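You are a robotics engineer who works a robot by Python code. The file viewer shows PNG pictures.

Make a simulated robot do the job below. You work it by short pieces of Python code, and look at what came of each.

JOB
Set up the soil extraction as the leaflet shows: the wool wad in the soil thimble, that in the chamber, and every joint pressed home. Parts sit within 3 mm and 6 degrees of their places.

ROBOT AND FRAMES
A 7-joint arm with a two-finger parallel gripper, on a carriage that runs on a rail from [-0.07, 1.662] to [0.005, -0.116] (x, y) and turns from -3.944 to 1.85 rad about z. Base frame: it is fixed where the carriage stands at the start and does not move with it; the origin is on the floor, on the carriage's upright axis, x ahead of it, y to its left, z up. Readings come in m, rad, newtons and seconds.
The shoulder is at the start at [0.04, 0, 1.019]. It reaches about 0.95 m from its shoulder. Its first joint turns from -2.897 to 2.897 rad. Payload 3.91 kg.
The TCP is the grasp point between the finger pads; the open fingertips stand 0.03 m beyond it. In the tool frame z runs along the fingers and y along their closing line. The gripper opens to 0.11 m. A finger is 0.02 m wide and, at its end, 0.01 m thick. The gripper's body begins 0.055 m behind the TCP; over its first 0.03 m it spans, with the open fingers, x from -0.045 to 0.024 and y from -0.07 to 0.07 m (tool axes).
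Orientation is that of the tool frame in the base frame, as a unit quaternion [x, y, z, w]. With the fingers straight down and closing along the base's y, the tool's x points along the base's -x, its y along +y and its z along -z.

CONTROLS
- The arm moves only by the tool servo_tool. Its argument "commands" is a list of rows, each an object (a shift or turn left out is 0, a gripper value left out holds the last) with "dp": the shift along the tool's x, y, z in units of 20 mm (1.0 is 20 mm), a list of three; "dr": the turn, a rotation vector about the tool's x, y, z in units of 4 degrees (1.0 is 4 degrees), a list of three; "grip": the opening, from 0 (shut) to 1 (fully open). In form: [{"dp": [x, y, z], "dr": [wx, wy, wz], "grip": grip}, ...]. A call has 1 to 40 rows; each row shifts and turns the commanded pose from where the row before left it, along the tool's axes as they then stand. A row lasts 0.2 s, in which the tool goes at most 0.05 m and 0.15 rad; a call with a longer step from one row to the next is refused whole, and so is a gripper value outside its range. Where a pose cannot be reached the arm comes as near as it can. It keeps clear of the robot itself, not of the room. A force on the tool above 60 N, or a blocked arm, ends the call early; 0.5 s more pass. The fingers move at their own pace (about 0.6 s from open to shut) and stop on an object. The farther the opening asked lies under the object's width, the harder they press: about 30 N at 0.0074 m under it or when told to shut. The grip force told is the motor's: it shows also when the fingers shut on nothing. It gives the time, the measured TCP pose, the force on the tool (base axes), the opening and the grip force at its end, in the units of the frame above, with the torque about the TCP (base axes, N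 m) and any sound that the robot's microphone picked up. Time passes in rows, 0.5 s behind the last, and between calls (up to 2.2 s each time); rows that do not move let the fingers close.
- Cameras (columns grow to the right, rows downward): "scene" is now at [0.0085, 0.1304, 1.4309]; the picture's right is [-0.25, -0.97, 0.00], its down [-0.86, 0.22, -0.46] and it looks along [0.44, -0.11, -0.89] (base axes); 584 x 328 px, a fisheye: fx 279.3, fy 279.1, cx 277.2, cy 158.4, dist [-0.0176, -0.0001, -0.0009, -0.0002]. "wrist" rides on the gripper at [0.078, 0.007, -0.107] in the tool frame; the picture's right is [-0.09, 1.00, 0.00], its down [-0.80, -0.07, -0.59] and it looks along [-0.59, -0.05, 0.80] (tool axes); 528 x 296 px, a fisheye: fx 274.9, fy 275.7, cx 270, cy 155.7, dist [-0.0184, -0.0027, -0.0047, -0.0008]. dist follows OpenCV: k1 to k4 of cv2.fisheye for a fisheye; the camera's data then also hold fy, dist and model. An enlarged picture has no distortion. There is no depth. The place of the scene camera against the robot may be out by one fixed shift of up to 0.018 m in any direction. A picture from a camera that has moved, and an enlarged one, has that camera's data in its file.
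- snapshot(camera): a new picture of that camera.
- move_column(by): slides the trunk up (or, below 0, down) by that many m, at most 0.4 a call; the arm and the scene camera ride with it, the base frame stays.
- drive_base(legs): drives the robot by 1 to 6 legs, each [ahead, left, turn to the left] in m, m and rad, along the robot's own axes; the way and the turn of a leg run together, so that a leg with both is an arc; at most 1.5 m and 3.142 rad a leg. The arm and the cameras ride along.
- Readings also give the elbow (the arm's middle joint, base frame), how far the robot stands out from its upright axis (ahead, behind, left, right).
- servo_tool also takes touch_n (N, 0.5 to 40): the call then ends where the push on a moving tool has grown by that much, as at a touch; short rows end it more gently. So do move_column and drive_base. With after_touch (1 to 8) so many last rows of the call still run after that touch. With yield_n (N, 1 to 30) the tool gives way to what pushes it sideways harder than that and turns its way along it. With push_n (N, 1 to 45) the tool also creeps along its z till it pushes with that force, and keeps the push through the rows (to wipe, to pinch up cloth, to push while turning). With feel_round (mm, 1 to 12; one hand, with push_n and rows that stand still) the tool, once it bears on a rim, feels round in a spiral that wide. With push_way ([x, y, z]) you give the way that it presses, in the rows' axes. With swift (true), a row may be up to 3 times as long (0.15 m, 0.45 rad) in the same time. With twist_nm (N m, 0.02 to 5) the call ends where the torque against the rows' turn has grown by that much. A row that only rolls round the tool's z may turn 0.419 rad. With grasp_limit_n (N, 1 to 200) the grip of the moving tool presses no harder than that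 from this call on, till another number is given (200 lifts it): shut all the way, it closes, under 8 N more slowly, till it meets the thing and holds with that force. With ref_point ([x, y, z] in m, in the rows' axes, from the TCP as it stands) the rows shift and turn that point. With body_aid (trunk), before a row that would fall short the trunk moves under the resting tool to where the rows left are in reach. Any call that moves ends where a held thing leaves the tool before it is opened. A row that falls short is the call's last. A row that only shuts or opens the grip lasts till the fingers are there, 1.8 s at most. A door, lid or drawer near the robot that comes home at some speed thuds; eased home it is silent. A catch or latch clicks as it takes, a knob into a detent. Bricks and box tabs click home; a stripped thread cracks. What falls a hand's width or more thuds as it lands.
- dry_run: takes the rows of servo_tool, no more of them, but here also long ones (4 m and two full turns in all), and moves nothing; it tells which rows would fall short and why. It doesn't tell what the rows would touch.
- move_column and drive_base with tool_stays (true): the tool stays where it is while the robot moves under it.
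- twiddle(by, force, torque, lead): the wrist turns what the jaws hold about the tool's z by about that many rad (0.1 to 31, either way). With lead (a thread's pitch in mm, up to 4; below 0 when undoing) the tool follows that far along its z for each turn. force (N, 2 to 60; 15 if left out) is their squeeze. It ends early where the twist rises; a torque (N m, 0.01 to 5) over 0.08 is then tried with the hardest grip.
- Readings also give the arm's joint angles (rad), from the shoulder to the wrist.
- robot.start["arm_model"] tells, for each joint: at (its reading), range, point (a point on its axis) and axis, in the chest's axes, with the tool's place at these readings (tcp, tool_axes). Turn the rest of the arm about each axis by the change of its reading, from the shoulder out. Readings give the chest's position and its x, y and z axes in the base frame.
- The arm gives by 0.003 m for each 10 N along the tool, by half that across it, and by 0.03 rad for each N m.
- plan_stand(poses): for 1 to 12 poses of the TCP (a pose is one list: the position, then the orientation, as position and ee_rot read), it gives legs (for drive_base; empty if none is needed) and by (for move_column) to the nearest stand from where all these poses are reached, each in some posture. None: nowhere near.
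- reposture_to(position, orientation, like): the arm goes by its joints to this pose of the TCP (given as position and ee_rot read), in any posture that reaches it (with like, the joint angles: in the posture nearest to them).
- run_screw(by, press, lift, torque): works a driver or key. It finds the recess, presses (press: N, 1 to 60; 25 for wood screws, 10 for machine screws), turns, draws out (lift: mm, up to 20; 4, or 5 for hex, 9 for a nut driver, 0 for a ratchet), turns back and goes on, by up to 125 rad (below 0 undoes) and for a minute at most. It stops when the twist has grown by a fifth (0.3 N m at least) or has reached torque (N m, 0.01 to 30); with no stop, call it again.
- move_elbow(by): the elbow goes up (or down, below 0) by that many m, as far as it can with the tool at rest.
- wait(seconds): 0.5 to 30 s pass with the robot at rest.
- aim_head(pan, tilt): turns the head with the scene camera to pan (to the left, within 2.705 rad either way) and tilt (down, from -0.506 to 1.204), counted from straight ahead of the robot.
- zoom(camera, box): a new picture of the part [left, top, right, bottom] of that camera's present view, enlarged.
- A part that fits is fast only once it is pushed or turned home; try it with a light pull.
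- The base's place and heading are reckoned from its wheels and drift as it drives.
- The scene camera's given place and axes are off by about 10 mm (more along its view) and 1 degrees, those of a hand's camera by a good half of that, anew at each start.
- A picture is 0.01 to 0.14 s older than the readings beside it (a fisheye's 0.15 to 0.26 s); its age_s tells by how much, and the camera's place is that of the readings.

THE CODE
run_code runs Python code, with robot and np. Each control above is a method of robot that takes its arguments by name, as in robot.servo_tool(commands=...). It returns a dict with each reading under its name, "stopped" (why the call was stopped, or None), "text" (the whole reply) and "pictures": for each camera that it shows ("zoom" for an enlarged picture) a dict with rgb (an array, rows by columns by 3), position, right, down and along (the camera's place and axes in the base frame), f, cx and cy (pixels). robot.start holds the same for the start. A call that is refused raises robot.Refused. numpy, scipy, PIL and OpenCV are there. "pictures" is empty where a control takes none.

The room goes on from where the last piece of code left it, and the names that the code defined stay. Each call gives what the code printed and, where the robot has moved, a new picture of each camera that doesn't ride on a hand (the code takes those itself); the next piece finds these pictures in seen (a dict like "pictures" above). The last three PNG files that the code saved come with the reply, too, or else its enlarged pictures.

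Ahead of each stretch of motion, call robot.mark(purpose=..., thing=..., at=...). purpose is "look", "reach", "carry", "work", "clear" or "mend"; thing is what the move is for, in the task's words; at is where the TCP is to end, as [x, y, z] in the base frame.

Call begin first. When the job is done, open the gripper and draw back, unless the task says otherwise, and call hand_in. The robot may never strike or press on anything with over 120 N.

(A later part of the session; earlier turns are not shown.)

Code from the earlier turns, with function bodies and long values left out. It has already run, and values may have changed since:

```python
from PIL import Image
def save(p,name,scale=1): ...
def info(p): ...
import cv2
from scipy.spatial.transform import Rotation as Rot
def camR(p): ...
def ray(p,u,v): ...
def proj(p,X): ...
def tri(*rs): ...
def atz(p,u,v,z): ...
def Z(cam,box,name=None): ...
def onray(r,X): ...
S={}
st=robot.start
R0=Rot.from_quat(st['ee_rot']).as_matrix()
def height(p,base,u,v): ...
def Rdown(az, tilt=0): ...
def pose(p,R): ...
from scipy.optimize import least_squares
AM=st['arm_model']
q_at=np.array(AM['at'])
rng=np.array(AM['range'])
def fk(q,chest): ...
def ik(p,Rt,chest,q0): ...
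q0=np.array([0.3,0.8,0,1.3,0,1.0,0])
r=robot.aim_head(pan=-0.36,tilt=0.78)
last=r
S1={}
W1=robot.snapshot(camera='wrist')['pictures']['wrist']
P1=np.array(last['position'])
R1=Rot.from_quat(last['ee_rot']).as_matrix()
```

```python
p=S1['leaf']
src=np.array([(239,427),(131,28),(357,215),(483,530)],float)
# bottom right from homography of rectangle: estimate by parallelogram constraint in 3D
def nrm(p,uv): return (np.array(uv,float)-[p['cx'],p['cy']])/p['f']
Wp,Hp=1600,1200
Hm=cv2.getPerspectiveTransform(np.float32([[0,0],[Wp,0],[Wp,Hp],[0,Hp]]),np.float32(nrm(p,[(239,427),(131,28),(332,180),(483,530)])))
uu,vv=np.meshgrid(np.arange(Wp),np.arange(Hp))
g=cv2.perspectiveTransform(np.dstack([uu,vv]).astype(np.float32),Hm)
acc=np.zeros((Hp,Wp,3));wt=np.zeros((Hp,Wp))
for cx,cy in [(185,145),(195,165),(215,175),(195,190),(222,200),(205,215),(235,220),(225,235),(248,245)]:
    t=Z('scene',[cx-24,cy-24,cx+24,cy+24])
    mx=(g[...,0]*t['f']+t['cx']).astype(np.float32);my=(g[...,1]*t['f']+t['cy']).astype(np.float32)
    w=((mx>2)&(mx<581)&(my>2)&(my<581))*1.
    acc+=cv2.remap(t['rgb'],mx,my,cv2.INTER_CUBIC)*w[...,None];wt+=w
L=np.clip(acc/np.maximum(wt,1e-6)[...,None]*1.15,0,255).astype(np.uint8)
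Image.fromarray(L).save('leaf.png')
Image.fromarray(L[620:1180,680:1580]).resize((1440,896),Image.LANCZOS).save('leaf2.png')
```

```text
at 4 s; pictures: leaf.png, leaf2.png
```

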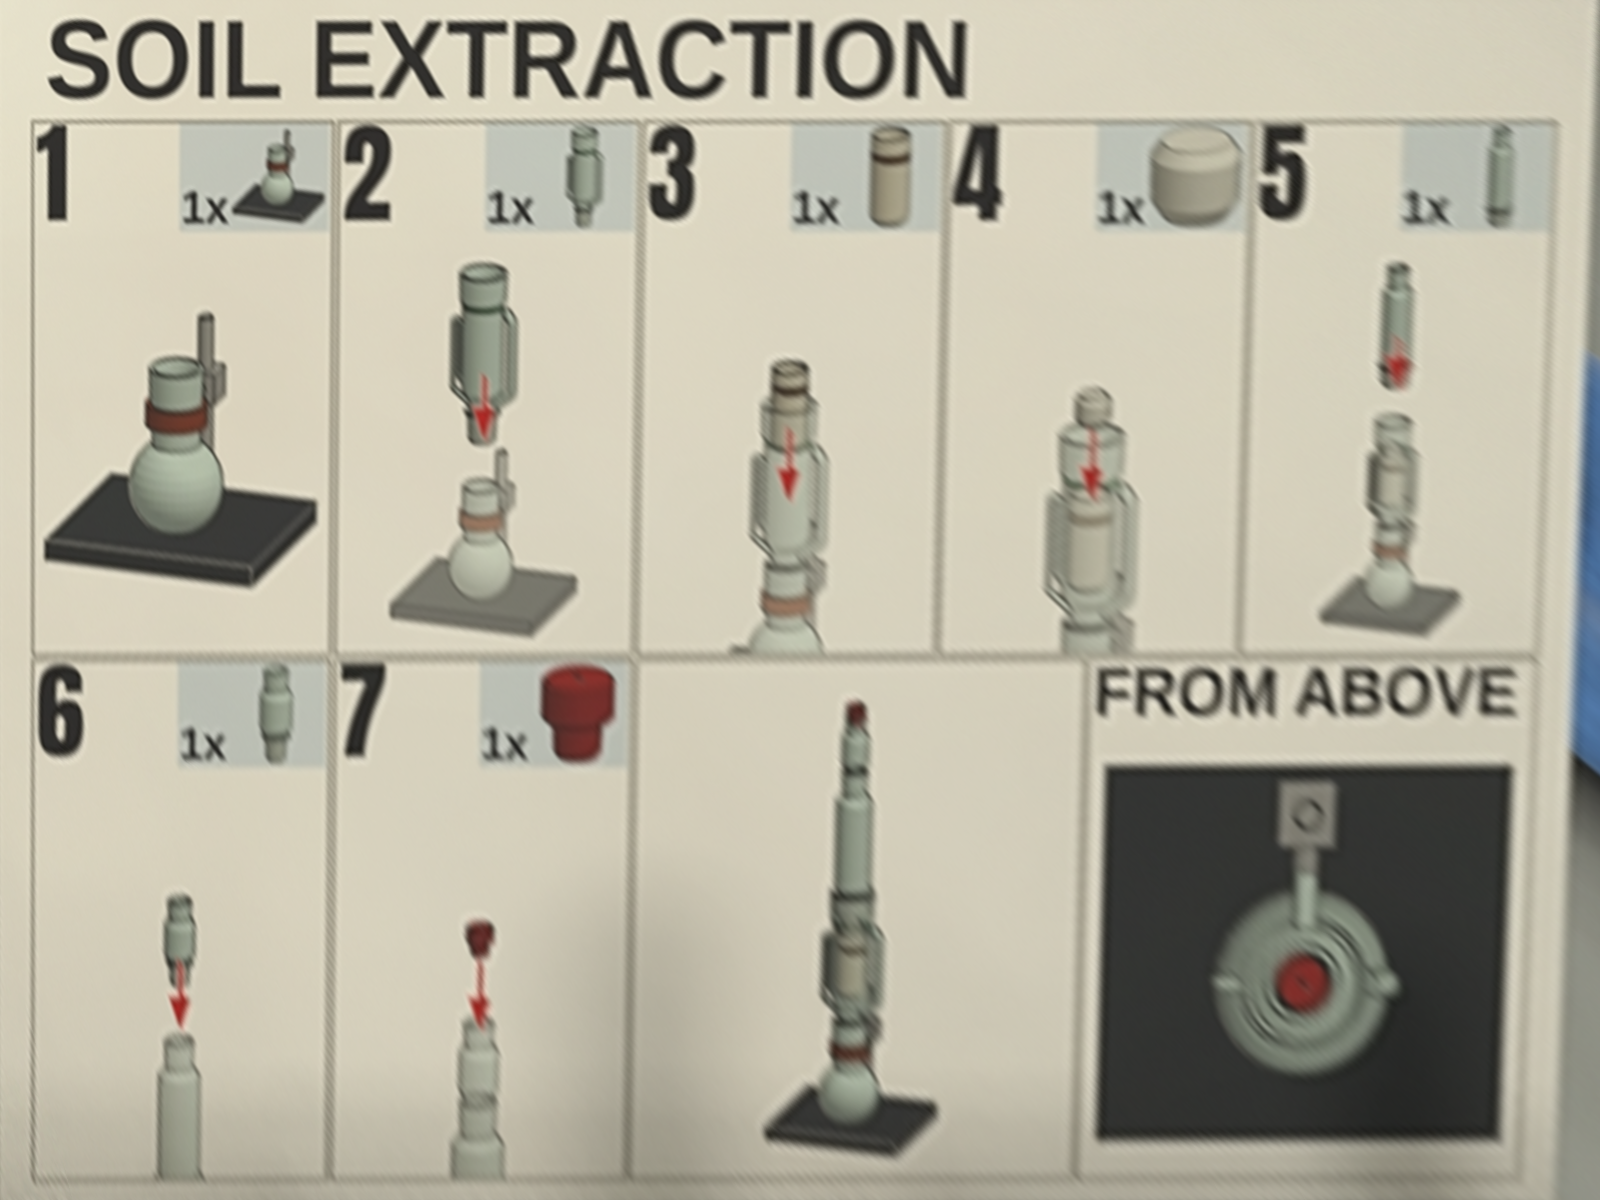

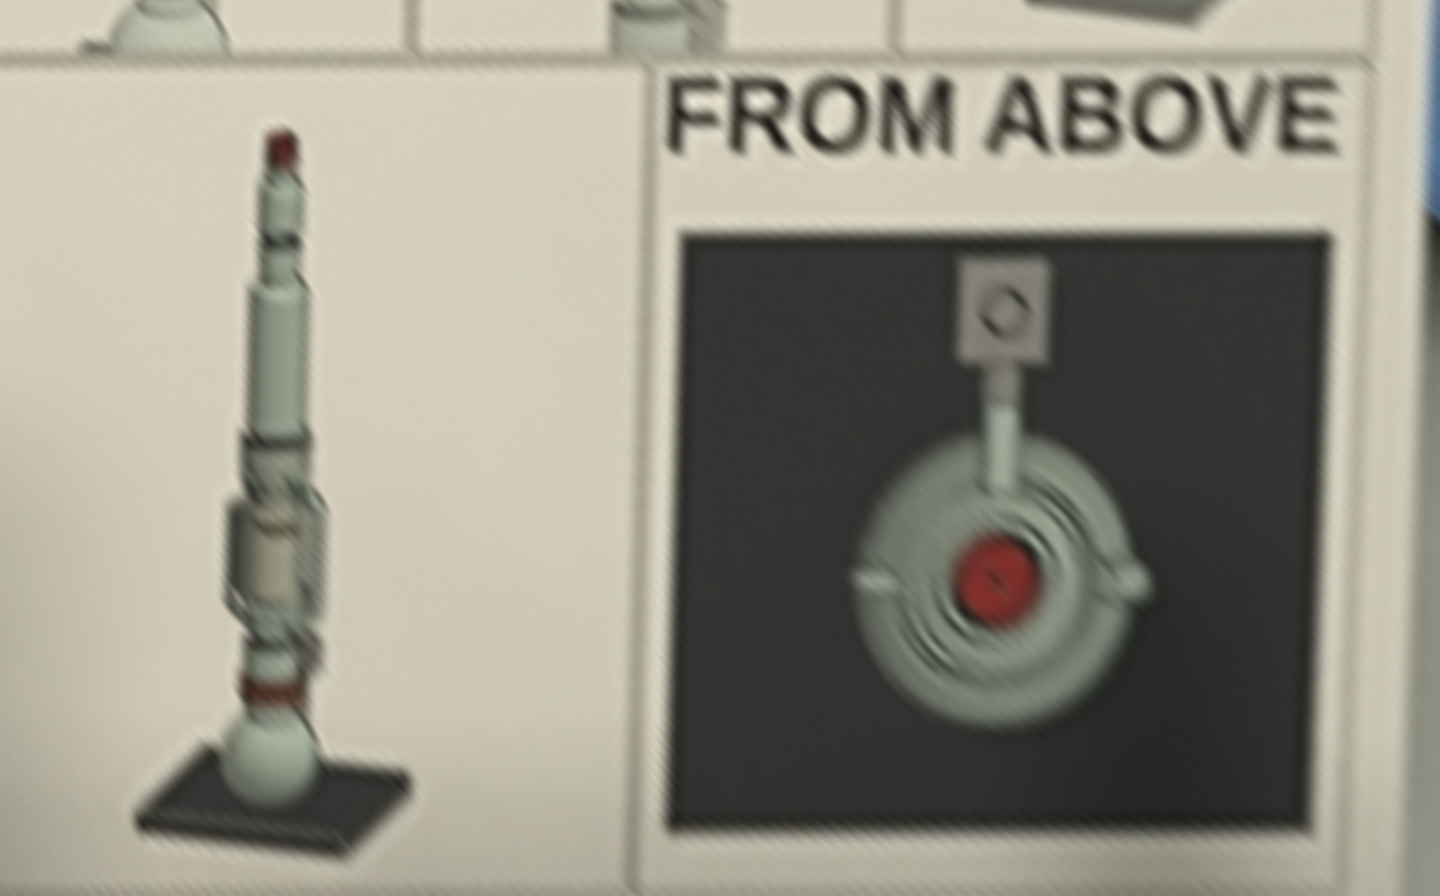

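```python
import time
from scipy import ndimage as ndi
from scipy.optimize import minimize
STOPS=[]
def tiles_of(cam,boxes): return [Z(cam,b) for b in boxes]
WB=[[x,y,x+88,y+88] for y in (0,70,135) for x in (0,73,146,220,293,366,440)]
SB=[[x,y,x+60,y+60] for y in (125,170,215) for x in (222,270,316)]
def stop(r,scene=None,wrist=True):
    s=dict(P=np.array(r['position']),R=Rot.from_quat(r['ee_rot']).as_matrix(),q=np.array(r['joint angles']),chest=np.array(r['chest position']),opening=r['opening'],trunk=r['trunk travel left (down, up)'])
    s['wf']=robot.snapshot(camera='wrist')['pictures']['wrist']; s['sf']=robot.snapshot(camera='scene')['pictures']['scene']
    s['w']=tiles_of('wrist',WB) if wrist else []
    s['s']=tiles_of('scene',scene) if scene else []
    STOPS.append(s); return len(STOPS)-1
CAL=dict(wt=np.array([0.078,0.006,-0.107]),wR=Rot.from_matrix((R0.T@camR(S['w0a'])+R1.T@camR(W1))/2).as_matrix(),st=np.array(S1['full']['position']),sR=Rot.from_matrix(camR(S1['full'])).as_matrix())
CAL0={k:v.copy() for k,v in CAL.items()}
def campose(i,c):
    s=STOPS[i]
    if c=='w':
        P,R=s.get('Pc',s['P']),s.get('Rc',s['R']); return P+R@CAL['wt'],R@CAL['wR']
    return CAL['st']+np.array([0,0,s.get('dz',0)]),CAL['sR']
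def sample(i,c,D):
    # D: (...,3) directions in camera frame
    sh=D.shape[:-1]; zz=np.maximum(D[...,2],1e-6); gx=D[...,0]/zz;gy=D[...,1]/zz
    acc=np.zeros(sh+(3,),np.float32);wt=np.zeros(sh,np.float32)
    for t in STOPS[i][c]:
        n=t['rgb'].shape[0]; m=t['rgb'].shape[1]
        mx=(gx*t['f']+t['cx']).astype(np.float32);my=(gy*t['f']+t['cy']).astype(np.float32)
        w=(np.clip(np.minimum(np.minimum(mx-1,m-2-mx),np.minimum(my-1,n-2-my))/20,0,1)*(t['f']/1500)**6).astype(np.float32)
        if w.max()<=0: continue
        acc+=cv2.remap(t['rgb'],np.clip(mx,-5,2000),np.clip(my,-5,2000),cv2.INTER_CUBIC)*w[...,None];wt+=w
    return acc/np.maximum(wt,1e-12)[...,None]
def ortho(i,c,X,half,n=300,ax=None):
    o,R=campose(i,c); g=(np.arange(n)-(n-1)/2)*2*half/n
    a,b=(np.array([1,0,0.]),np.array([0,-1,0.])) if ax is None else ax
    P=np.array(X)+g[None,:,None]*a+g[:,None,None]*b
    return sample(i,c,(P-o)@R)
def sheet(ims,name,cols=4,labels=None):
    h,w=ims[0].shape[:2];rows=-(-len(ims)//cols);o=np.zeros((rows*h,cols*w,3),np.uint8)
    for k,im in enumerate(ims):
        im=np.ascontiguousarray(np.clip(im,0,255).astype(np.uint8))
        if labels: cv2.putText(im,labels[k],(3,14),0,0.5,(255,255,0),1)
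        o[k//cols*h:k//cols*h+h,k%cols*w:k%cols*w+w]=im
    Image.fromarray(o).save(name)
t0=time.time(); i=stop(last,SB); print(time.time()-t0)
zm=0.77;p=S1['all']
LM={}
for k,(u,v,h) in dict(rA=(425,372,.025),rB=(281,403,.025),rC=(131,126,.025),rD=(243,131,.018),rE=(260,91,.008),th=(494.5,286,.067),et=(385,270,.067),wad=(167,366,.023),stp=(93.5,218,.02),rod=(261,149,.12),fl=(317,142,.11),ch=(149,159,.167),co=(74,33,.158),dr=(215.5,103,.079)).items():
    LM[k]=atz(p,u,v,zm+h); print(k,LM[k])
sheet([ortho(0,'s',LM[k],0.04) for k in LM],'z1.png',5,list(LM))
ks=['rA','rB','th','et','wad']
sheet([ortho(0,'w',LM[k],0.06) for k in ks],'z2.png',5,ks)
```

```text
16.934743404388428
rA [ 0.3793 -0.3399  0.795 ]
rB [ 0.3967 -0.2103  0.795 ]
rC [ 0.7542 -0.1913  0.795 ]
rD [ 0.7104 -0.3054  0.788 ]
rE [ 0.7713 -0.3523  0.778 ]
th [ 0.4133 -0.4218  0.837 ]
et [ 0.4627 -0.3392  0.837 ]
wad [ 0.4653 -0.1315  0.793 ]
stp [ 0.6498 -0.118   0.79  ]
rod [ 0.5938 -0.2718  0.89  ]
fl [ 0.5917 -0.3294  0.88  ]
ch [ 0.5778 -0.158   0.937 ]
co [ 0.7718 -0.1443  0.928 ]
dr [ 0.7043 -0.2699  0.849 ]
at 4 s; pictures: z1.png, z2.png
```

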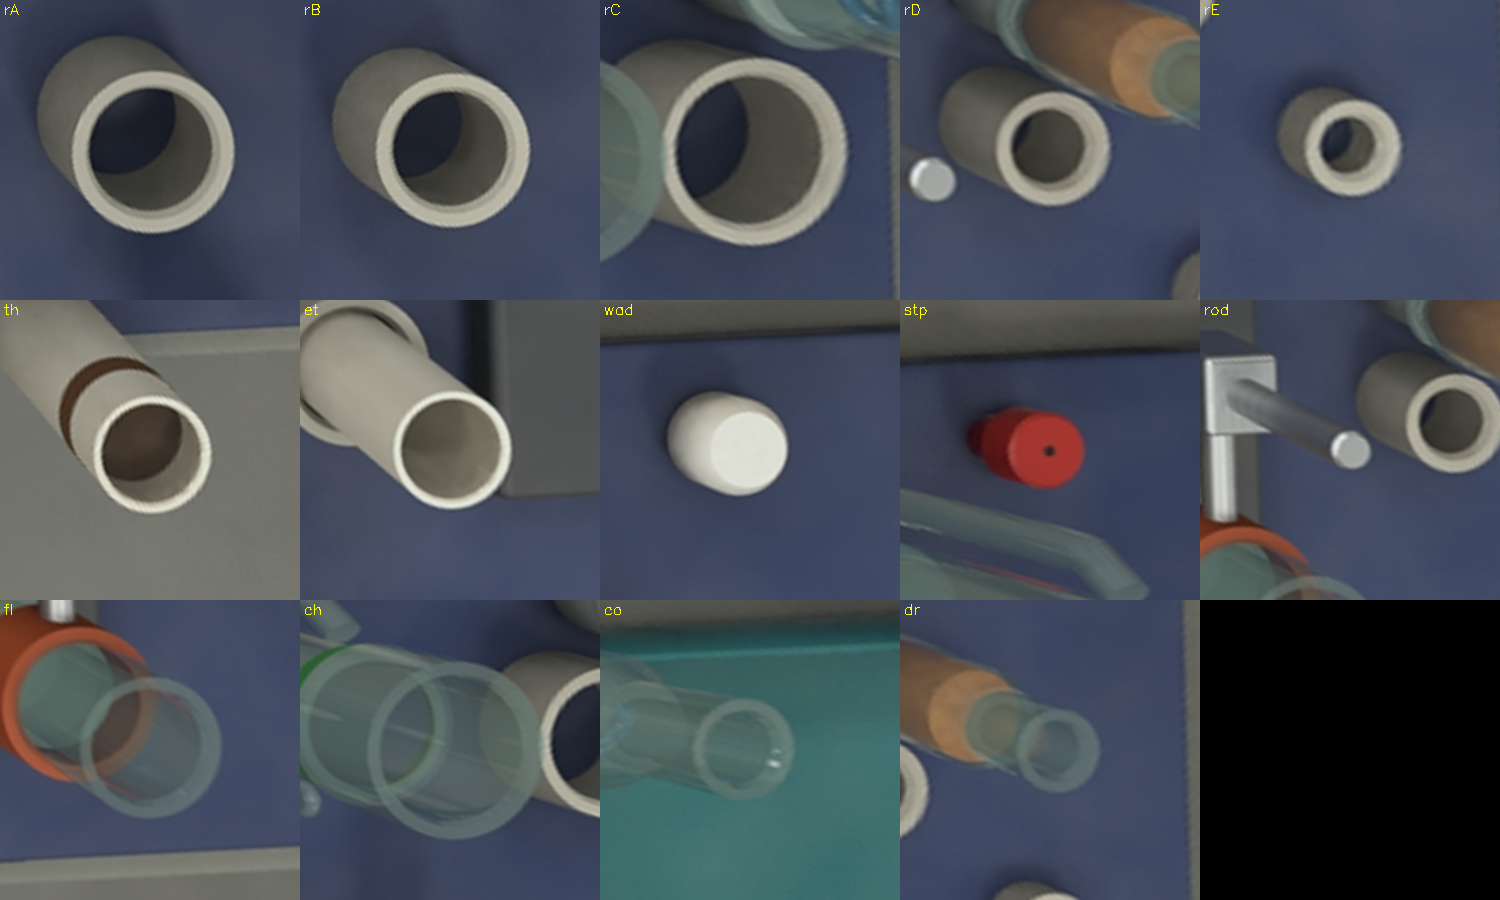

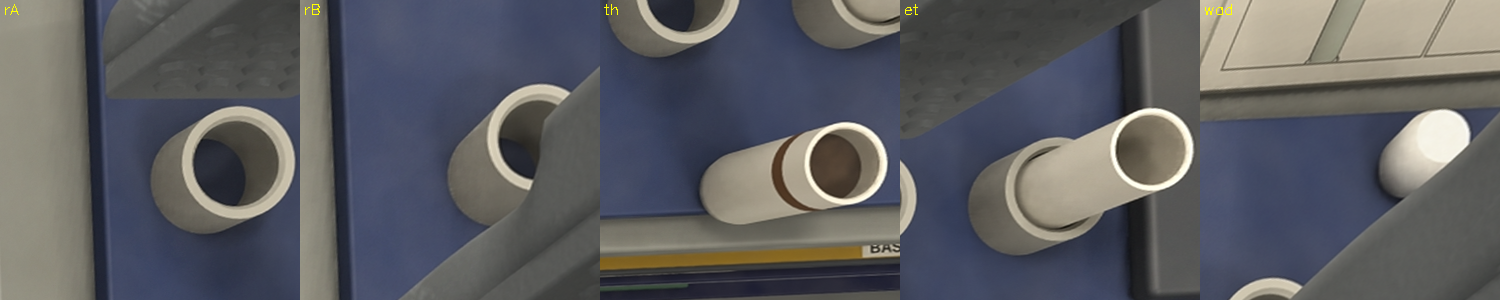

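```python
from scipy.spatial.transform import Slerp
def cur(r=None):
    r=r or last; return np.array(r['position']),Rot.from_quat(r['ee_rot']).as_matrix()
def mkrows(P,R,poses,grips=None):
    rows=[]
    for k,(p,Rn) in enumerate(poses):
        row=dict(dp=(R.T@(p-P)/0.02).tolist(),dr=(np.degrees(Rot.from_matrix(R.T@Rn).as_rotvec())/4).tolist())
        if grips is not None and grips[k] is not None: row['grip']=float(grips[k])
        rows.append(row);P,R=p,Rn
    return rows
def path(wps,v=0.035,w=0.11,blend=0.03,start=None,nmin=3):
    P,R=start or cur(); Ps=[P]+[np.array(a,float) for a,b in wps]; Rs=[R]+[b for a,b in wps]
    L=[max(np.linalg.norm(Ps[k+1]-Ps[k]),Rot.from_matrix(Rs[k].T@Rs[k+1]).magnitude()*v/w,1e-6) for k in range(len(wps))]
    s=np.r_[0,np.cumsum(L)]; sl=Slerp(s,Rot.from_matrix(Rs)); Ps=np.array(Ps)
    n=max(nmin,int(np.ceil(s[-1]/v))+ (3 if s[-1]>3*v else 1))
    wv=np.minimum(1,np.minimum(np.arange(n)+0.7,n-np.arange(n)-0.5)/3); u=np.cumsum(wv)/wv.sum()*s[-1]; u[-1]=s[-1]
    out=[]
    for x in u:
        b=min(blend,x,s[-1]-x); xs=np.clip(np.linspace(x-b,x+b,11),0,s[-1])
        out.append((np.array([np.interp(xs,s,Ps[:,j]).mean() for j in range(3)]),sl(xs).mean().as_matrix()))
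    return P,R,out
def go(wps,grip=None,v=0.035,w=0.11,blend=0.03,dry=False,start=None,grip_at=0,nmin=3,**kw):
    global last
    P,R,ps=path(wps,v,w,blend,start,nmin)
    g=[None]*len(ps)
    if grip is not None: g[min(grip_at,len(ps)-1)]=grip/0.11
    rows=mkrows(P,R,ps,g)
    if dry: print(len(rows),robot.dry_run(commands=rows)['text']); return
    last=robot.servo_tool(commands=rows,**kw); show(last)
    p,Rr=cur(); print('err mm',(p-ps[-1][0])*1000,'deg',np.degrees(Rot.from_matrix(Rr@ps[-1][1].T).as_rotvec()))
    return last
def show(r):
    print('\n'.join(l for l in r['text'].split('\n') if not l.startswith(('stands','chest axes','head pan','robot x')))); print('stopped:',r['stopped'])
robot.mark(purpose='reach',thing='chamber',at=[0.61,-0.16,0.93])
go([([0.485,-0.262,1.09],Rdown(35))],v=0.04)
i=stop(last)
print(info(STOPS[i]['sf']))
save(STOPS[i]['wf'],'z1.png',2)
for k in LM: LM[k]=LM[k]+[0.036,-0.002,0]
sheet([ortho(i,'w',LM[k],0.04) for k in LM],'z2.png',5,list(LM))
```

```text
time_s: 7.6
position: [0.4853, -0.2639, 1.0909]
ee_rot: [-0.301, 0.954, -0.002, -0.002]
wrist_force: [-0.4, 0.0, -0.3]
ft_torque: [-0.02, -0.01, 0.0]
opening: 0.1101
finger_force: 0.0
joint angles: [0.681, 0.326, 0.419, 1.876, -0.162, 0.97, -0.801]
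elbow: [0.1736, -0.1965, 1.4679]
joints allow a turn about the tool's z of: [4.014, -2.967]
trunk travel left (down, up): [-0.564, 0.026]
chest position: [0.0046, -0.1117, 1.1199]
stopped: None
err mm [ 0.3 -1.9  0.9] deg [-0.2874  0.1496  0.0224]
{'position': array([0.0354, 0.0009, 1.5602]), 'right': array([-0.3523, -0.9359, -0.0001]), 'down': array([-0.6577,  0.2476, -0.7114]), 'along': array([ 0.6658, -0.2506, -0.7028]), 'f': 279.3, 'cx': 277.2, 'cy': 158.4, 'fy': 279.1, 'dist': array([-0.0176, -0.0001, -0.0009, -0.0002]), 'model': 'fisheye', 'age_s': 0.238}
at 8 s; pictures: scene, z1.png, z2.png
```

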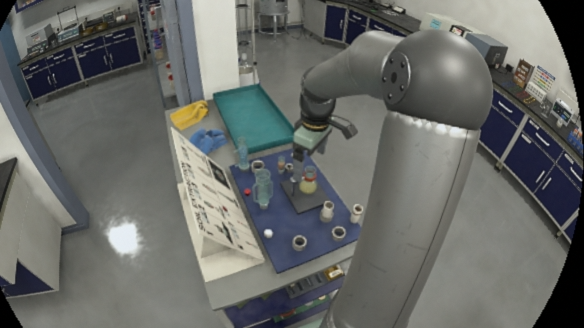

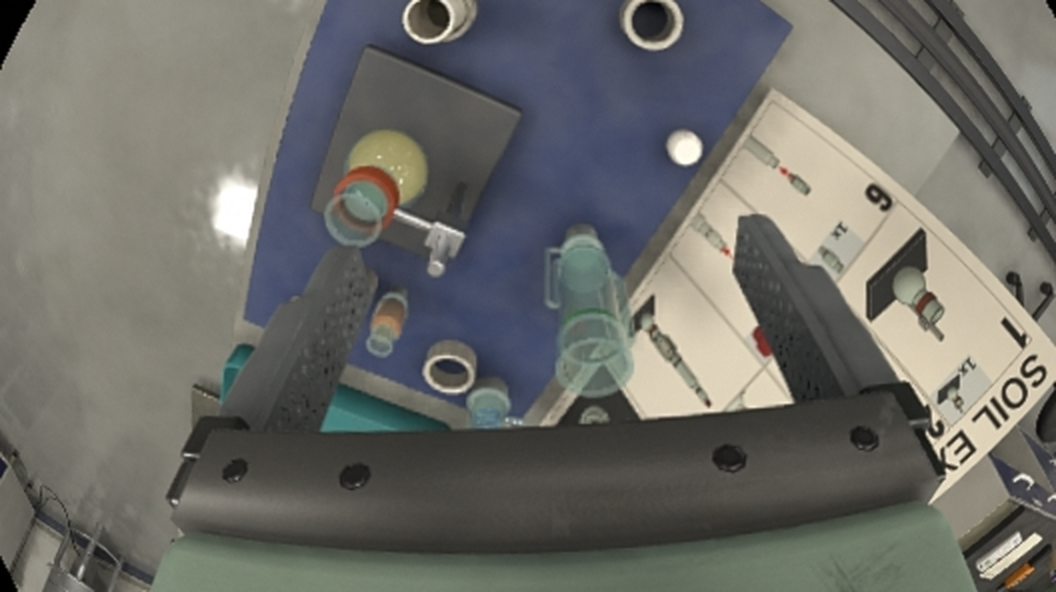

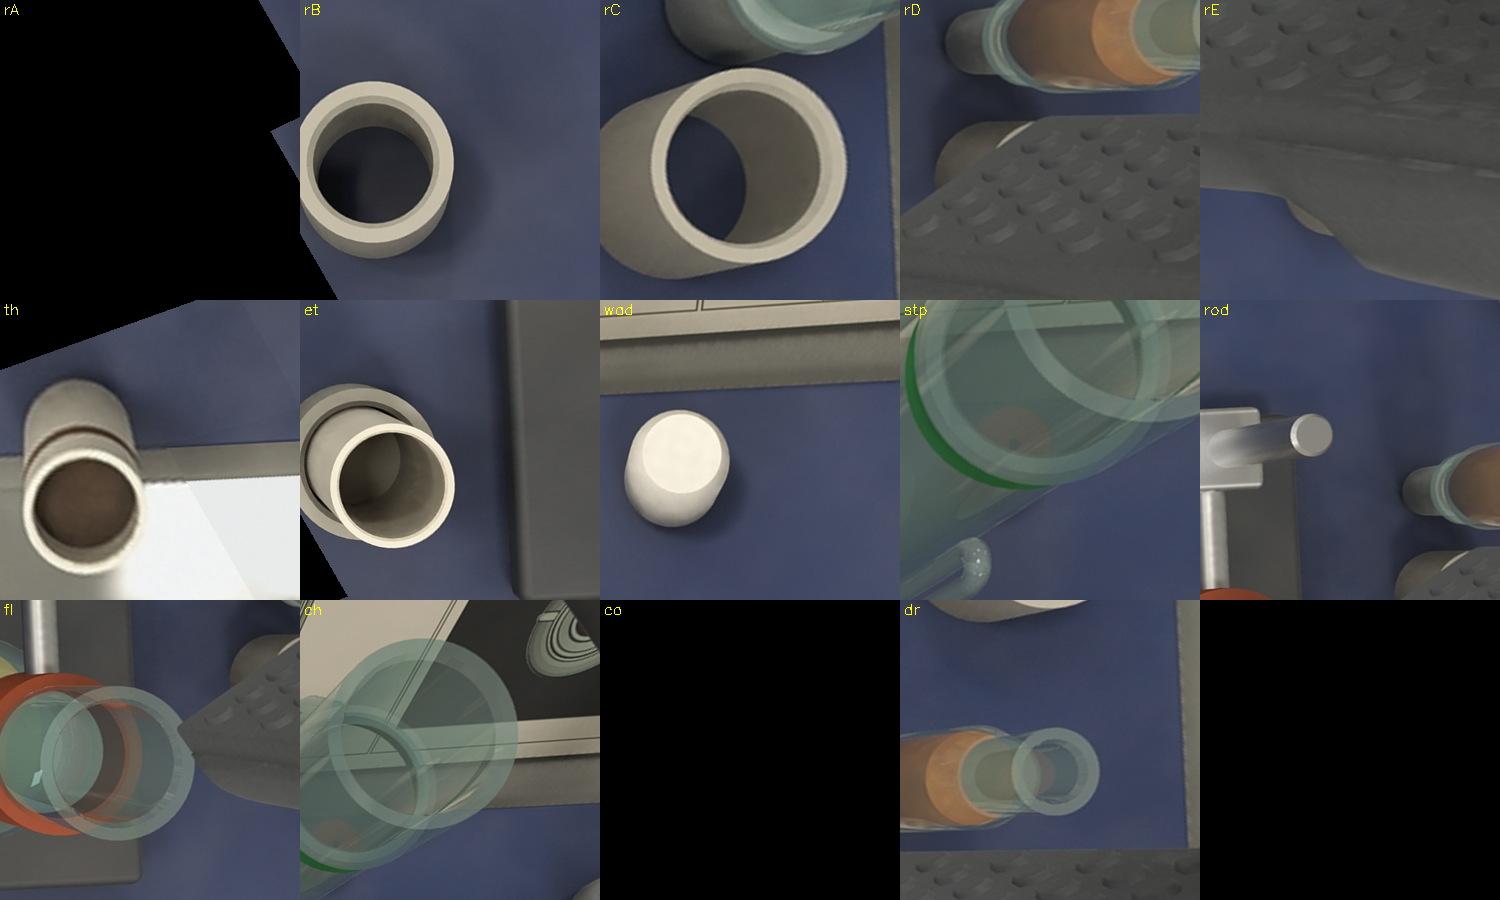

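```python
OBS={}
def fitcirc(im,u,v,r,win=5,arc=None):
    f=cv2.GaussianBlur(im.astype(np.float32),(0,0),1.0)
    th=np.radians(np.arange(0,360,3) if arc is None else np.arange(arc[0],arc[1],2))
    for wn in (win,max(2.5,win/2),2):
        rr=r+np.arange(-wn-1,wn+1.01,0.25)
        mx=(u+np.cos(th)[:,None]*rr).astype(np.float32);my=(v-np.sin(th)[:,None]*rr).astype(np.float32)
        pr=cv2.remap(f,mx,my,cv2.INTER_CUBIC)
        g=np.linalg.norm(pr[:,4:]-pr[:,:-4],axis=2);k=g.argmax(1);rs=rr[2:-2][k];gm=g.max(1)
        ok=(k>0)&(k<g.shape[1]-1)&(gm>1.5)
        px=(u+np.cos(th)*rs)[ok];py=(v-np.sin(th)*rs)[ok]
        s=least_squares(lambda x:np.hypot(px-x[0],py-x[1])-x[2],[u,v,r],loss='cauchy',f_scale=0.7);u,v,r=s.x
    return u,v,r,np.median(abs(s.fun)),ok.mean()
def circ(i,c,X,u,v,r,half=0.04,n=300,win=5,arc=None,ax=None,fit=True):
    a,b=(np.array([1,0,0.]),np.array([0,-1,0.])) if ax is None else ax
    sc=2*half/n;m=(n-1)/2
    X=np.array(X)+((u-m)*a+(v-m)*b)*sc
    im=ortho(i,c,X,half,n,ax)
    if fit: u,v,r,e,fr=fitcirc(im,m,m,r,win,arc)
    else: u,v,e,fr=m,m,0,0
    Xn=X+((u-m)*a+(v-m)*b)*sc;o,R=campose(i,c);d=R.T@(Xn-o);D=np.linalg.norm(d)
    im=np.ascontiguousarray(np.clip(im,0,255).astype(np.uint8))
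    for t in np.radians(np.arange(0,360,12)): cv2.circle(im,(int((u+r*np.cos(t))*16),int((v+r*np.sin(t))*16)),10,(255,0,255),-1,cv2.LINE_AA,4)
    return dict(d=d/D,ang=r*sc/D,X=Xn,r=r*sc,e=e,fr=fr,im=im)
def meas(i,c,guess,name,half=0.04,cols=5):
    ims=[]
    for k,g in guess.items():
        o=circ(i,c,LM[k],*g[:3],half=half,arc=g[3] if len(g)>3 else None);OBS[(i,c,k)]=o;ims.append(o['im']);print(i,c,k,o['X'],round(o['r']*1000,2),round(o['e'],2),round(o['fr'],2))
    sheet(ims,name,cols,list(guess))
meas(1,'w',dict(rB=(73,162,80),rC=(149,166,97),et=(93,186,61),wad=(82,154,39),rod=(111,135,21),fl=(118,163,77),ch=(123,134,95),dr=(156,171,44)),'z1.png')
for k in LM: LM[k]=LM[k]-[0.036,-0.002,0]
meas(0,'s',dict(rA=(153,152,81),rB=(153,150,77),rC=(155,151,93),rD=(153,149,57),rE=(153,147,47),th=(153,154,58),et=(153,150,58),wad=(148,149,38),stp=(149,151,5),rod=(151,151,19),fl=(150,147,70),ch=(155,149,88),co=(144,149,50),dr=(158,150,42)),'z2.png')
meas(0,'w',dict(rA=(238,162,56),th=(247,163,41),et=(252,149,41),rB=(241,138,54,(40,250))),'z3.png',half=0.06)
for k in LM: LM[k]=LM[k]+[0.02,-0.002,0]
```

```text
1 w rB [ 0.4122 -0.2155  0.795 ] 21.53 0.03 1.0
1 w rC [ 0.7899 -0.1975  0.795 ] 26.02 0.25 1.0
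1 w et [ 0.4834 -0.3508  0.837 ] 16.61 0.03 0.99
1 w wad [ 0.4831 -0.1345  0.793 ] 10.58 0.06 0.94
1 w rod [ 0.6195 -0.2698  0.89  ] 5.61 0.24 1.0
1 w fl [ 0.619  -0.3349  0.88  ] 20.58 0.02 0.94
1 w ch [ 0.6066 -0.1557  0.937 ] 25.43 0.2 0.97
1 w dr [ 0.7417 -0.2777  0.849 ] 11.75 0.2 0.98
0 s rA [ 0.3802 -0.3404  0.795 ] 21.57 0.27 1.0
0 s rB [ 0.3975 -0.2104  0.795 ] 20.47 0.29 1.0
0 s rC [ 0.7553 -0.1918  0.795 ] 24.81 0.76 0.97
0 s rD [ 0.7112 -0.3051  0.788 ] 15.06 0.29 1.0
0 s rE [ 0.7722 -0.3517  0.778 ] 12.65 0.29 1.0
0 s th [ 0.414 -0.423  0.837] 15.57 0.27 1.0
0 s et [ 0.4634 -0.3393  0.837 ] 15.62 0.3 1.0
0 s wad [ 0.4649 -0.1316  0.793 ] 10.24 0.28 0.95
0 s stp [ 0.6496 -0.1183  0.79  ] 1.26 0.22 1.0
0 s rod [ 0.5941 -0.2718  0.89  ] 5.04 0.42 0.99
0 s fl [ 0.5919 -0.3288  0.88  ] 18.8 0.5 0.98
0 s ch [ 0.5793 -0.1581  0.937 ] 23.63 0.54 0.97
0 s co [ 0.7702 -0.1441  0.928 ] 13.45 0.45 0.99
0 s dr [ 0.7065 -0.2702  0.849 ] 11.01 0.37 0.99
0 w rA [ 0.4147 -0.3449  0.795 ] 22.54 0.13 1.0
0 w th [ 0.4528 -0.4268  0.837 ] 15.57 0.53 0.91
0 w et [ 0.5046 -0.3385  0.837 ] 15.63 0.49 0.91
0 w rB [ 0.4332 -0.2055  0.795 ] 21.51 0.21 0.93
at 8 s; pictures: z1.png, z2.png, z3.png
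```

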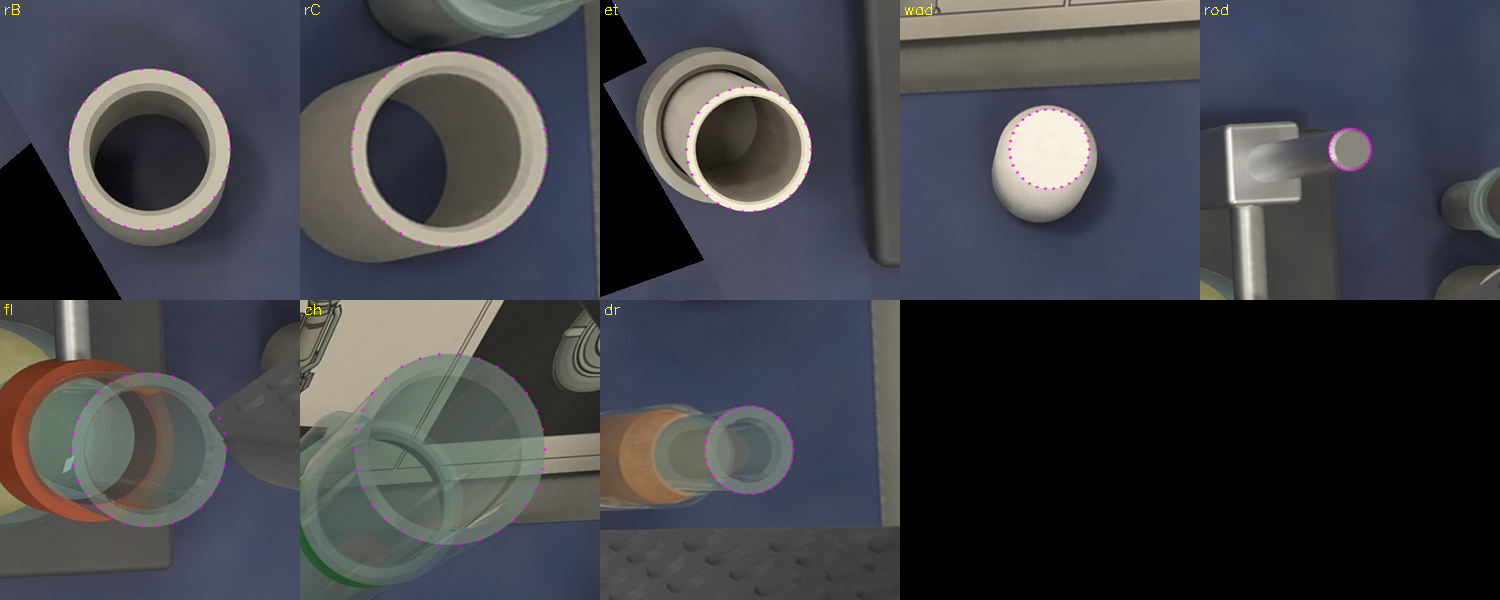

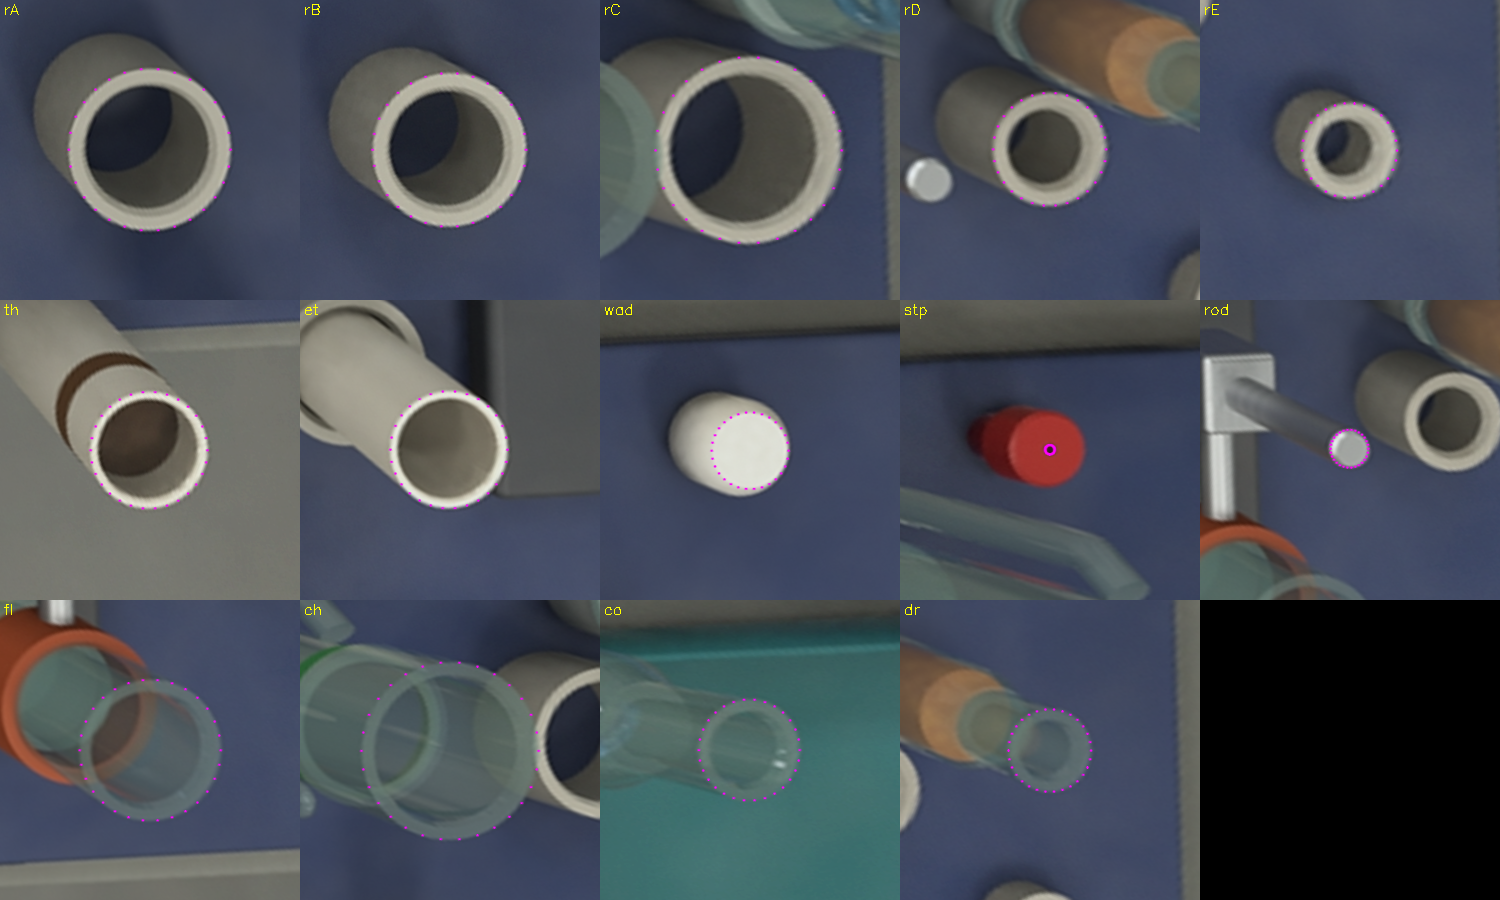

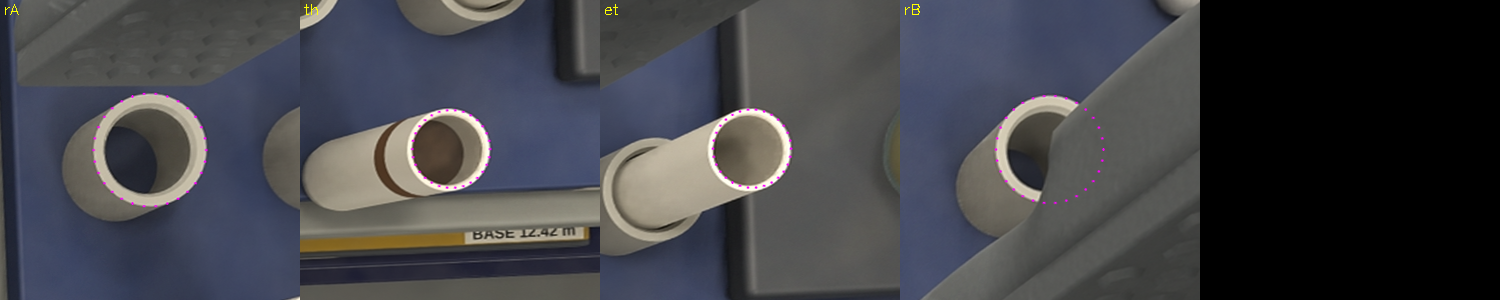

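```python
t=Z('scene',[282,135,332,185],'z1.png'); STOPS[1]['s']=[t]
s=STOPS[1]
for sx in (1,-1):
  for sy in (1,-1): print(sx,sy,proj(t,s['P']+s['R']@np.array([sx*0.01,sy*0.055,0.03])))
t2=Z('wrist',[160,115,200,155],'z2.png');t3=Z('wrist',[355,100,395,140],'z3.png'); FT=(t2,t3)
```

```text
1 1 [[269.3405 374.464 ]]
1 -1 [[432.3759 178.9945]]
-1 1 [[214.5889 348.4836]]
-1 -1 [[380.5535 157.3384]]
at 8 s; pictures: z1.png, z2.png, z3.png
```

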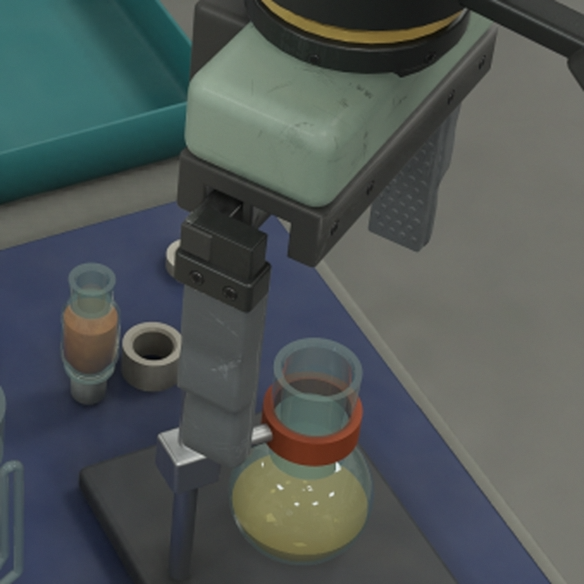

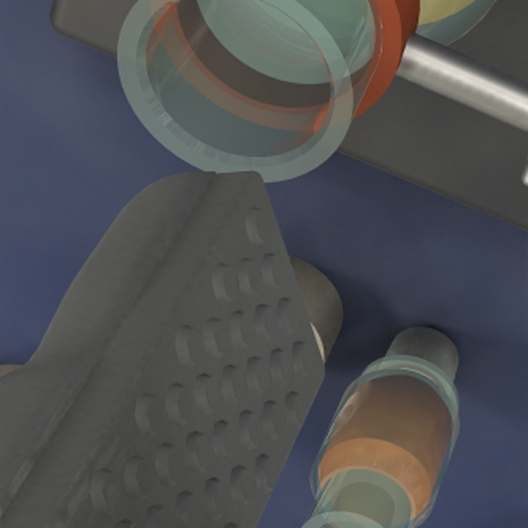

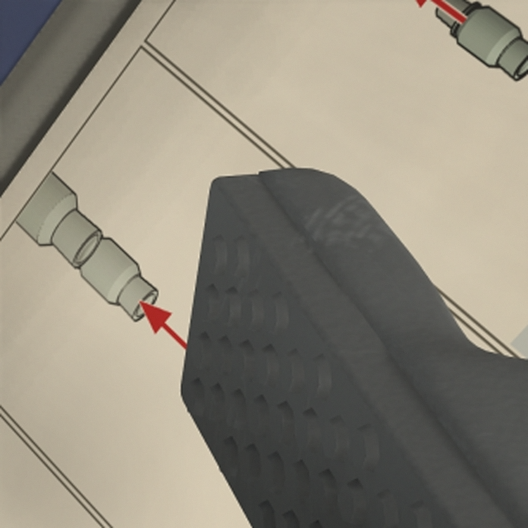

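```python
for k in ('th','et'):
    X={'th':(247,163),'et':(252,149)}[k]
    Xg=LM[k]-[0.02,-0.002,0]+np.array([X[0]-149.5,149.5-X[1],0])*0.0004
    o=circ(0,'w',Xg,149.5,149.5,62,win=3);OBS[(0,'w',k)]=o;print(o['X'],o['r'],o['e'])
def cd(t,u,v): d=np.array([(u-t['cx'])/t['f'],(v-t['cy'])/t['f'],1.]);return d/np.linalg.norm(d)
FW=[((1,-1),cd(FT[0],260,171)),((-1,-1),cd(FT[0],328,369)),((1,1),cd(FT[1],212.5,178)),((-1,1),cd(FT[1],179.5,395))]
FL=[((-1,-1),cd(S['w0c'],285,515)),((-1,1),cd(S['w0b'],275,448))]
FS=[(1,(1,-1),cd(STOPS[1]['s'][0],421,252)),(1,(-1,-1),cd(STOPS[1]['s'][0],368,231))]
RAD={}
def perp(d):
    a=np.cross(d,[0,1,0.]);a/=np.linalg.norm(a);return np.array([a,np.cross(d,a)])
def BA(verbose=True):
    ks=sorted({k for _,_,k in OBS}); ns=len(STOPS)
    for k in ks: RAD.setdefault(k,[o['r'] for (a,b,kk),o in OBS.items() if kk==k][0])
    L0=np.array([np.r_[LM[k],RAD[k]] for k in ks])
    PP={key:perp(o['d']) for key,o in OBS.items()}
    def un(x):
        wt=CAL0['wt']+x[0:3];wR=Rot.from_rotvec(x[3:6]).as_matrix()@CAL0['wR'];s_t=CAL0['st']+x[6:9];sR=Rot.from_rotvec(x[9:12]).as_matrix()@CAL0['sR']
        pc=x[15:15+6*ns].reshape(ns,6);dR=Rot.from_rotvec(pc[:,3:]).as_matrix()
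        Ps=[s['P']+pc[j,:3] for j,s in enumerate(STOPS)];Rs=[dR[j]@s['R'] for j,s in enumerate(STOPS)]
        return wt,wR,s_t,sR,x[12:15],pc,Ps,Rs,L0+x[15+6*ns:].reshape(-1,4)
    def f(x,rep=False):
        wt,wR,s_t,sR,fg,pc,Ps,Rs,L=un(x)
        res=[x[0:3]/0.005,x[3:6]/0.01,x[6:9]/0.015,x[9:12]/0.017,fg/[0.0005,0.0003,0.001],(pc[:,:3]/0.0006).ravel(),(pc[:,3:]/0.002).ravel(),(x[15+6*ns:]/0.1)]
        for (i,c,k),o in OBS.items():
            l=L[ks.index(k)]
            co,cR=(Ps[i]+Rs[i]@wt,Rs[i]@wR) if c=='w' else (s_t+[0,0,STOPS[i].get('dz',0)],sR)
            d=cR.T@(l[:3]-co);D=np.linalg.norm(d);e=PP[(i,c,k)]@d/D;er=l[3]/D-o['ang']
            res+=[e/0.0006,[er/0.0003]]
            if rep: print(i,c,k,np.round(e*D*1000,2),round(er*D*1000,2))
        for (sx,sy),dd in FW:
            d=wR.T@(np.array([sx*(0.01+fg[0]),sy*(0.055+fg[1]),0.03+fg[2]])-wt);e=perp(dd)@d;res.append(e/0.0003)
            if rep: print('fw',e*1000)
        for (sx,sy),dd in FL:
            n=np.cross(np.array([sx*(0.01+fg[0]),sy*(0.055+fg[1]),0])-wt,[0,0,1.]);n/=np.linalg.norm(n);e=n@wR@dd*0.13;res.append([e/0.0005])
            if rep: print('fl',e*1000)
        for i,(sx,sy),dd in FS:
            d=sR.T@(Ps[i]+Rs[i]@np.array([sx*(0.01+fg[0]),sy*(STOPS[i]['opening']/2+fg[1]),0.03+fg[2]])-s_t-[0,0,STOPS[i].get('dz',0)]);e=perp(dd)@d;res.append(e/0.0006)
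            if rep: print('fs',e*1000)
        return np.concatenate(res)
    s=least_squares(f,np.zeros(15+6*ns+4*len(ks)),x_scale=0.001,loss='soft_l1',f_scale=2)
    if verbose: f(s.x,True)
    wt,wR,s_t,sR,fg,pc,Ps,Rs,L=un(s.x);sd=np.sqrt(np.diag(np.linalg.inv(s.jac.T@s.jac)))
    CAL.update(wt=wt,wR=wR,st=s_t,sR=sR)
    for j,sx in enumerate(STOPS): sx['Pc']=Ps[j];sx['Rc']=Rs[j]
    print('cost',s.cost,'\ncal',s.x[:15]*1000,'\nsd',sd[:15]*1000,'\npose',np.round(pc*1000,1))
    for j,k in enumerate(ks): LM[k]=L[j,:3];RAD[k]=L[j,3];print(k,L[j],np.round(sd[15+6*ns+4*j:][:3]*1000,1))
BA()
```

```text
[ 0.4517 -0.4272  0.837 ] 0.016499099868725598 0.25019343831672813
[ 0.5035 -0.339   0.837 ] 0.01652962833106695 0.20226393369477336
1 w rB [-0.01 -0.  ] 0.04
1 w rC [-0.03  0.06] -0.02
1 w et [0.05 0.04] 0.02
1 w wad [ 0.   -0.05] 0.02
1 w rod [ 0.   -0.03] -0.01
1 w fl [-0.    0.01] -0.01
1 w ch [ 0.02 -0.09] -0.01
1 w dr [-0.02  0.04] -0.01
0 s rA [-0.01  0.  ] 0.1
0 s rB [0.06 0.4 ] 0.05
0 s rC [0.05 0.25] 0.07
0 s rD [ 0. -0.] -0.0
0 s rE [ 0. -0.] -0.0
0 s th [-0.06 -0.39] 0.15
0 s et [ 0.37 -0.06] 0.09
0 s wad [-0.15 -0.15] -0.09
0 s stp [ 0. -0.] -0.0
0 s rod [-0.14 -0.22] 0.04
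0 s fl [0.01 0.05] 0.07
0 s ch [-0.26 -0.67] 0.03
0 s co [ 0. -0.] -0.0
0 s dr [0.05 0.19] 0.07
0 w rA [-0. -0.] -0.05
0 w th [ 0.02 -0.15] -0.06
0 w et [-0.05 -0.01] -0.11
0 w rB [0.   0.25] -0.17
fw [-0.0874  0.2691]
fw [-0.0203 -0.0126]
fw [0.0074 0.02  ]
fw [ 0.0157 -0.0228]
fl -0.12983926417446887
fl 0.15533413465928878
fs [0.6166 0.2672]
fs [-0.3953  0.6543]
cost 8.2987480860306 
cal [  2.0867  -0.3652   1.6246   4.9573   0.9937  -0.1656  12.9916  -7.3118
   6.6983 -14.8088  -6.7487   5.2532  -0.3558   0.1394  -0.0072] 
sd [0.7015 0.681  1.2667 3.6397 3.6994 2.6262 3.825  5.1133 3.7708 5.6304
 4.973  4.9426 0.1618 0.2951 0.9794] 
pose [[-0.   0.1 -0.1 -0.5  0.4  1.3]
 [ 0.  -0.1  0.1  0.5 -0.2 -1. ]]
ch [ 0.5909 -0.1701  0.956   0.0234] [1.6 1.1 2.2]
co [ 0.7957 -0.1584  0.9355  0.0136] [75.5 15.5 63.8]
dr [ 0.7209 -0.2824  0.8696  0.011 ] [3.8 1.5 4.1]
et [ 0.4782 -0.3507  0.8598  0.0155] [1.4 1.2 2.4]
fl [ 0.5967 -0.3344  0.9128  0.0184] [2.2 1.2 3.1]
rA [ 0.3977 -0.3548  0.8145  0.0215] [1.6 1.2 2.6]
rB [ 0.4119 -0.2241  0.8182  0.0202] [1.4 1.1 2.7]
rC [ 0.7719 -0.2058  0.8126  0.0248] [4.4 1.9 4.7]
rD [ 0.7356 -0.3223  0.7988  0.0152] [63.9 29.5 71.4]
rE [ 0.7969 -0.3689  0.7902  0.0127] [65.9 32.  68.4]
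rod [ 0.5938 -0.2767  0.9268  0.0049] [1.8 1.  2.5]
stp [ 0.674  -0.1349  0.7959  0.0013] [62.5 13.  77.1]
th [ 0.4295 -0.4342  0.8602  0.0156] [1.7 1.2 2.3]
wad [ 0.4791 -0.1466  0.8124  0.01  ] [1.6 1.4 3.1]
at 8 s; pictures: none, as the robot has not moved
```

```python
robot.mark(purpose='reach',thing='chamber',at=[0.591,-0.170,0.952])
go([([0.591,-0.170,1.015],Rdown(75))],grip=0.08)
i=stop(last,[[240,120,300,180],[240,160,300,220]])
save(STOPS[i]['wf'],'z1.png',2)
sheet([ortho(i,'w',LM[k],0.04) for k in LM],'z2.png',5,list(LM))
save(STOPS[i]['s'][0],'z3.png')
```

```text
time_s: 10.0
position: [0.5921, -0.1673, 1.0141]
ee_rot: [-0.61, 0.792, 0.001, 0.001]
wrist_force: [-0.6, 0.2, 1.0]
ft_torque: [-0.02, 0.02, 0.02]
opening: 0.0797
finger_force: 0.0
joint angles: [0.475, 0.653, 0.524, 1.646, -0.38, 0.946, -1.126]
elbow: [0.2807, -0.2146, 1.4028]
joints allow a turn about the tool's z of: [5.236, -2.269]
trunk travel left (down, up): [-0.564, 0.026]
chest position: [0.0047, -0.1117, 1.1199]
stopped: None
err mm [ 1.1  2.7 -0.9] deg [ 0.1607 -0.0212  0.2071]
at 10 s; pictures: scene, z1.png, z2.png, z3.png
```

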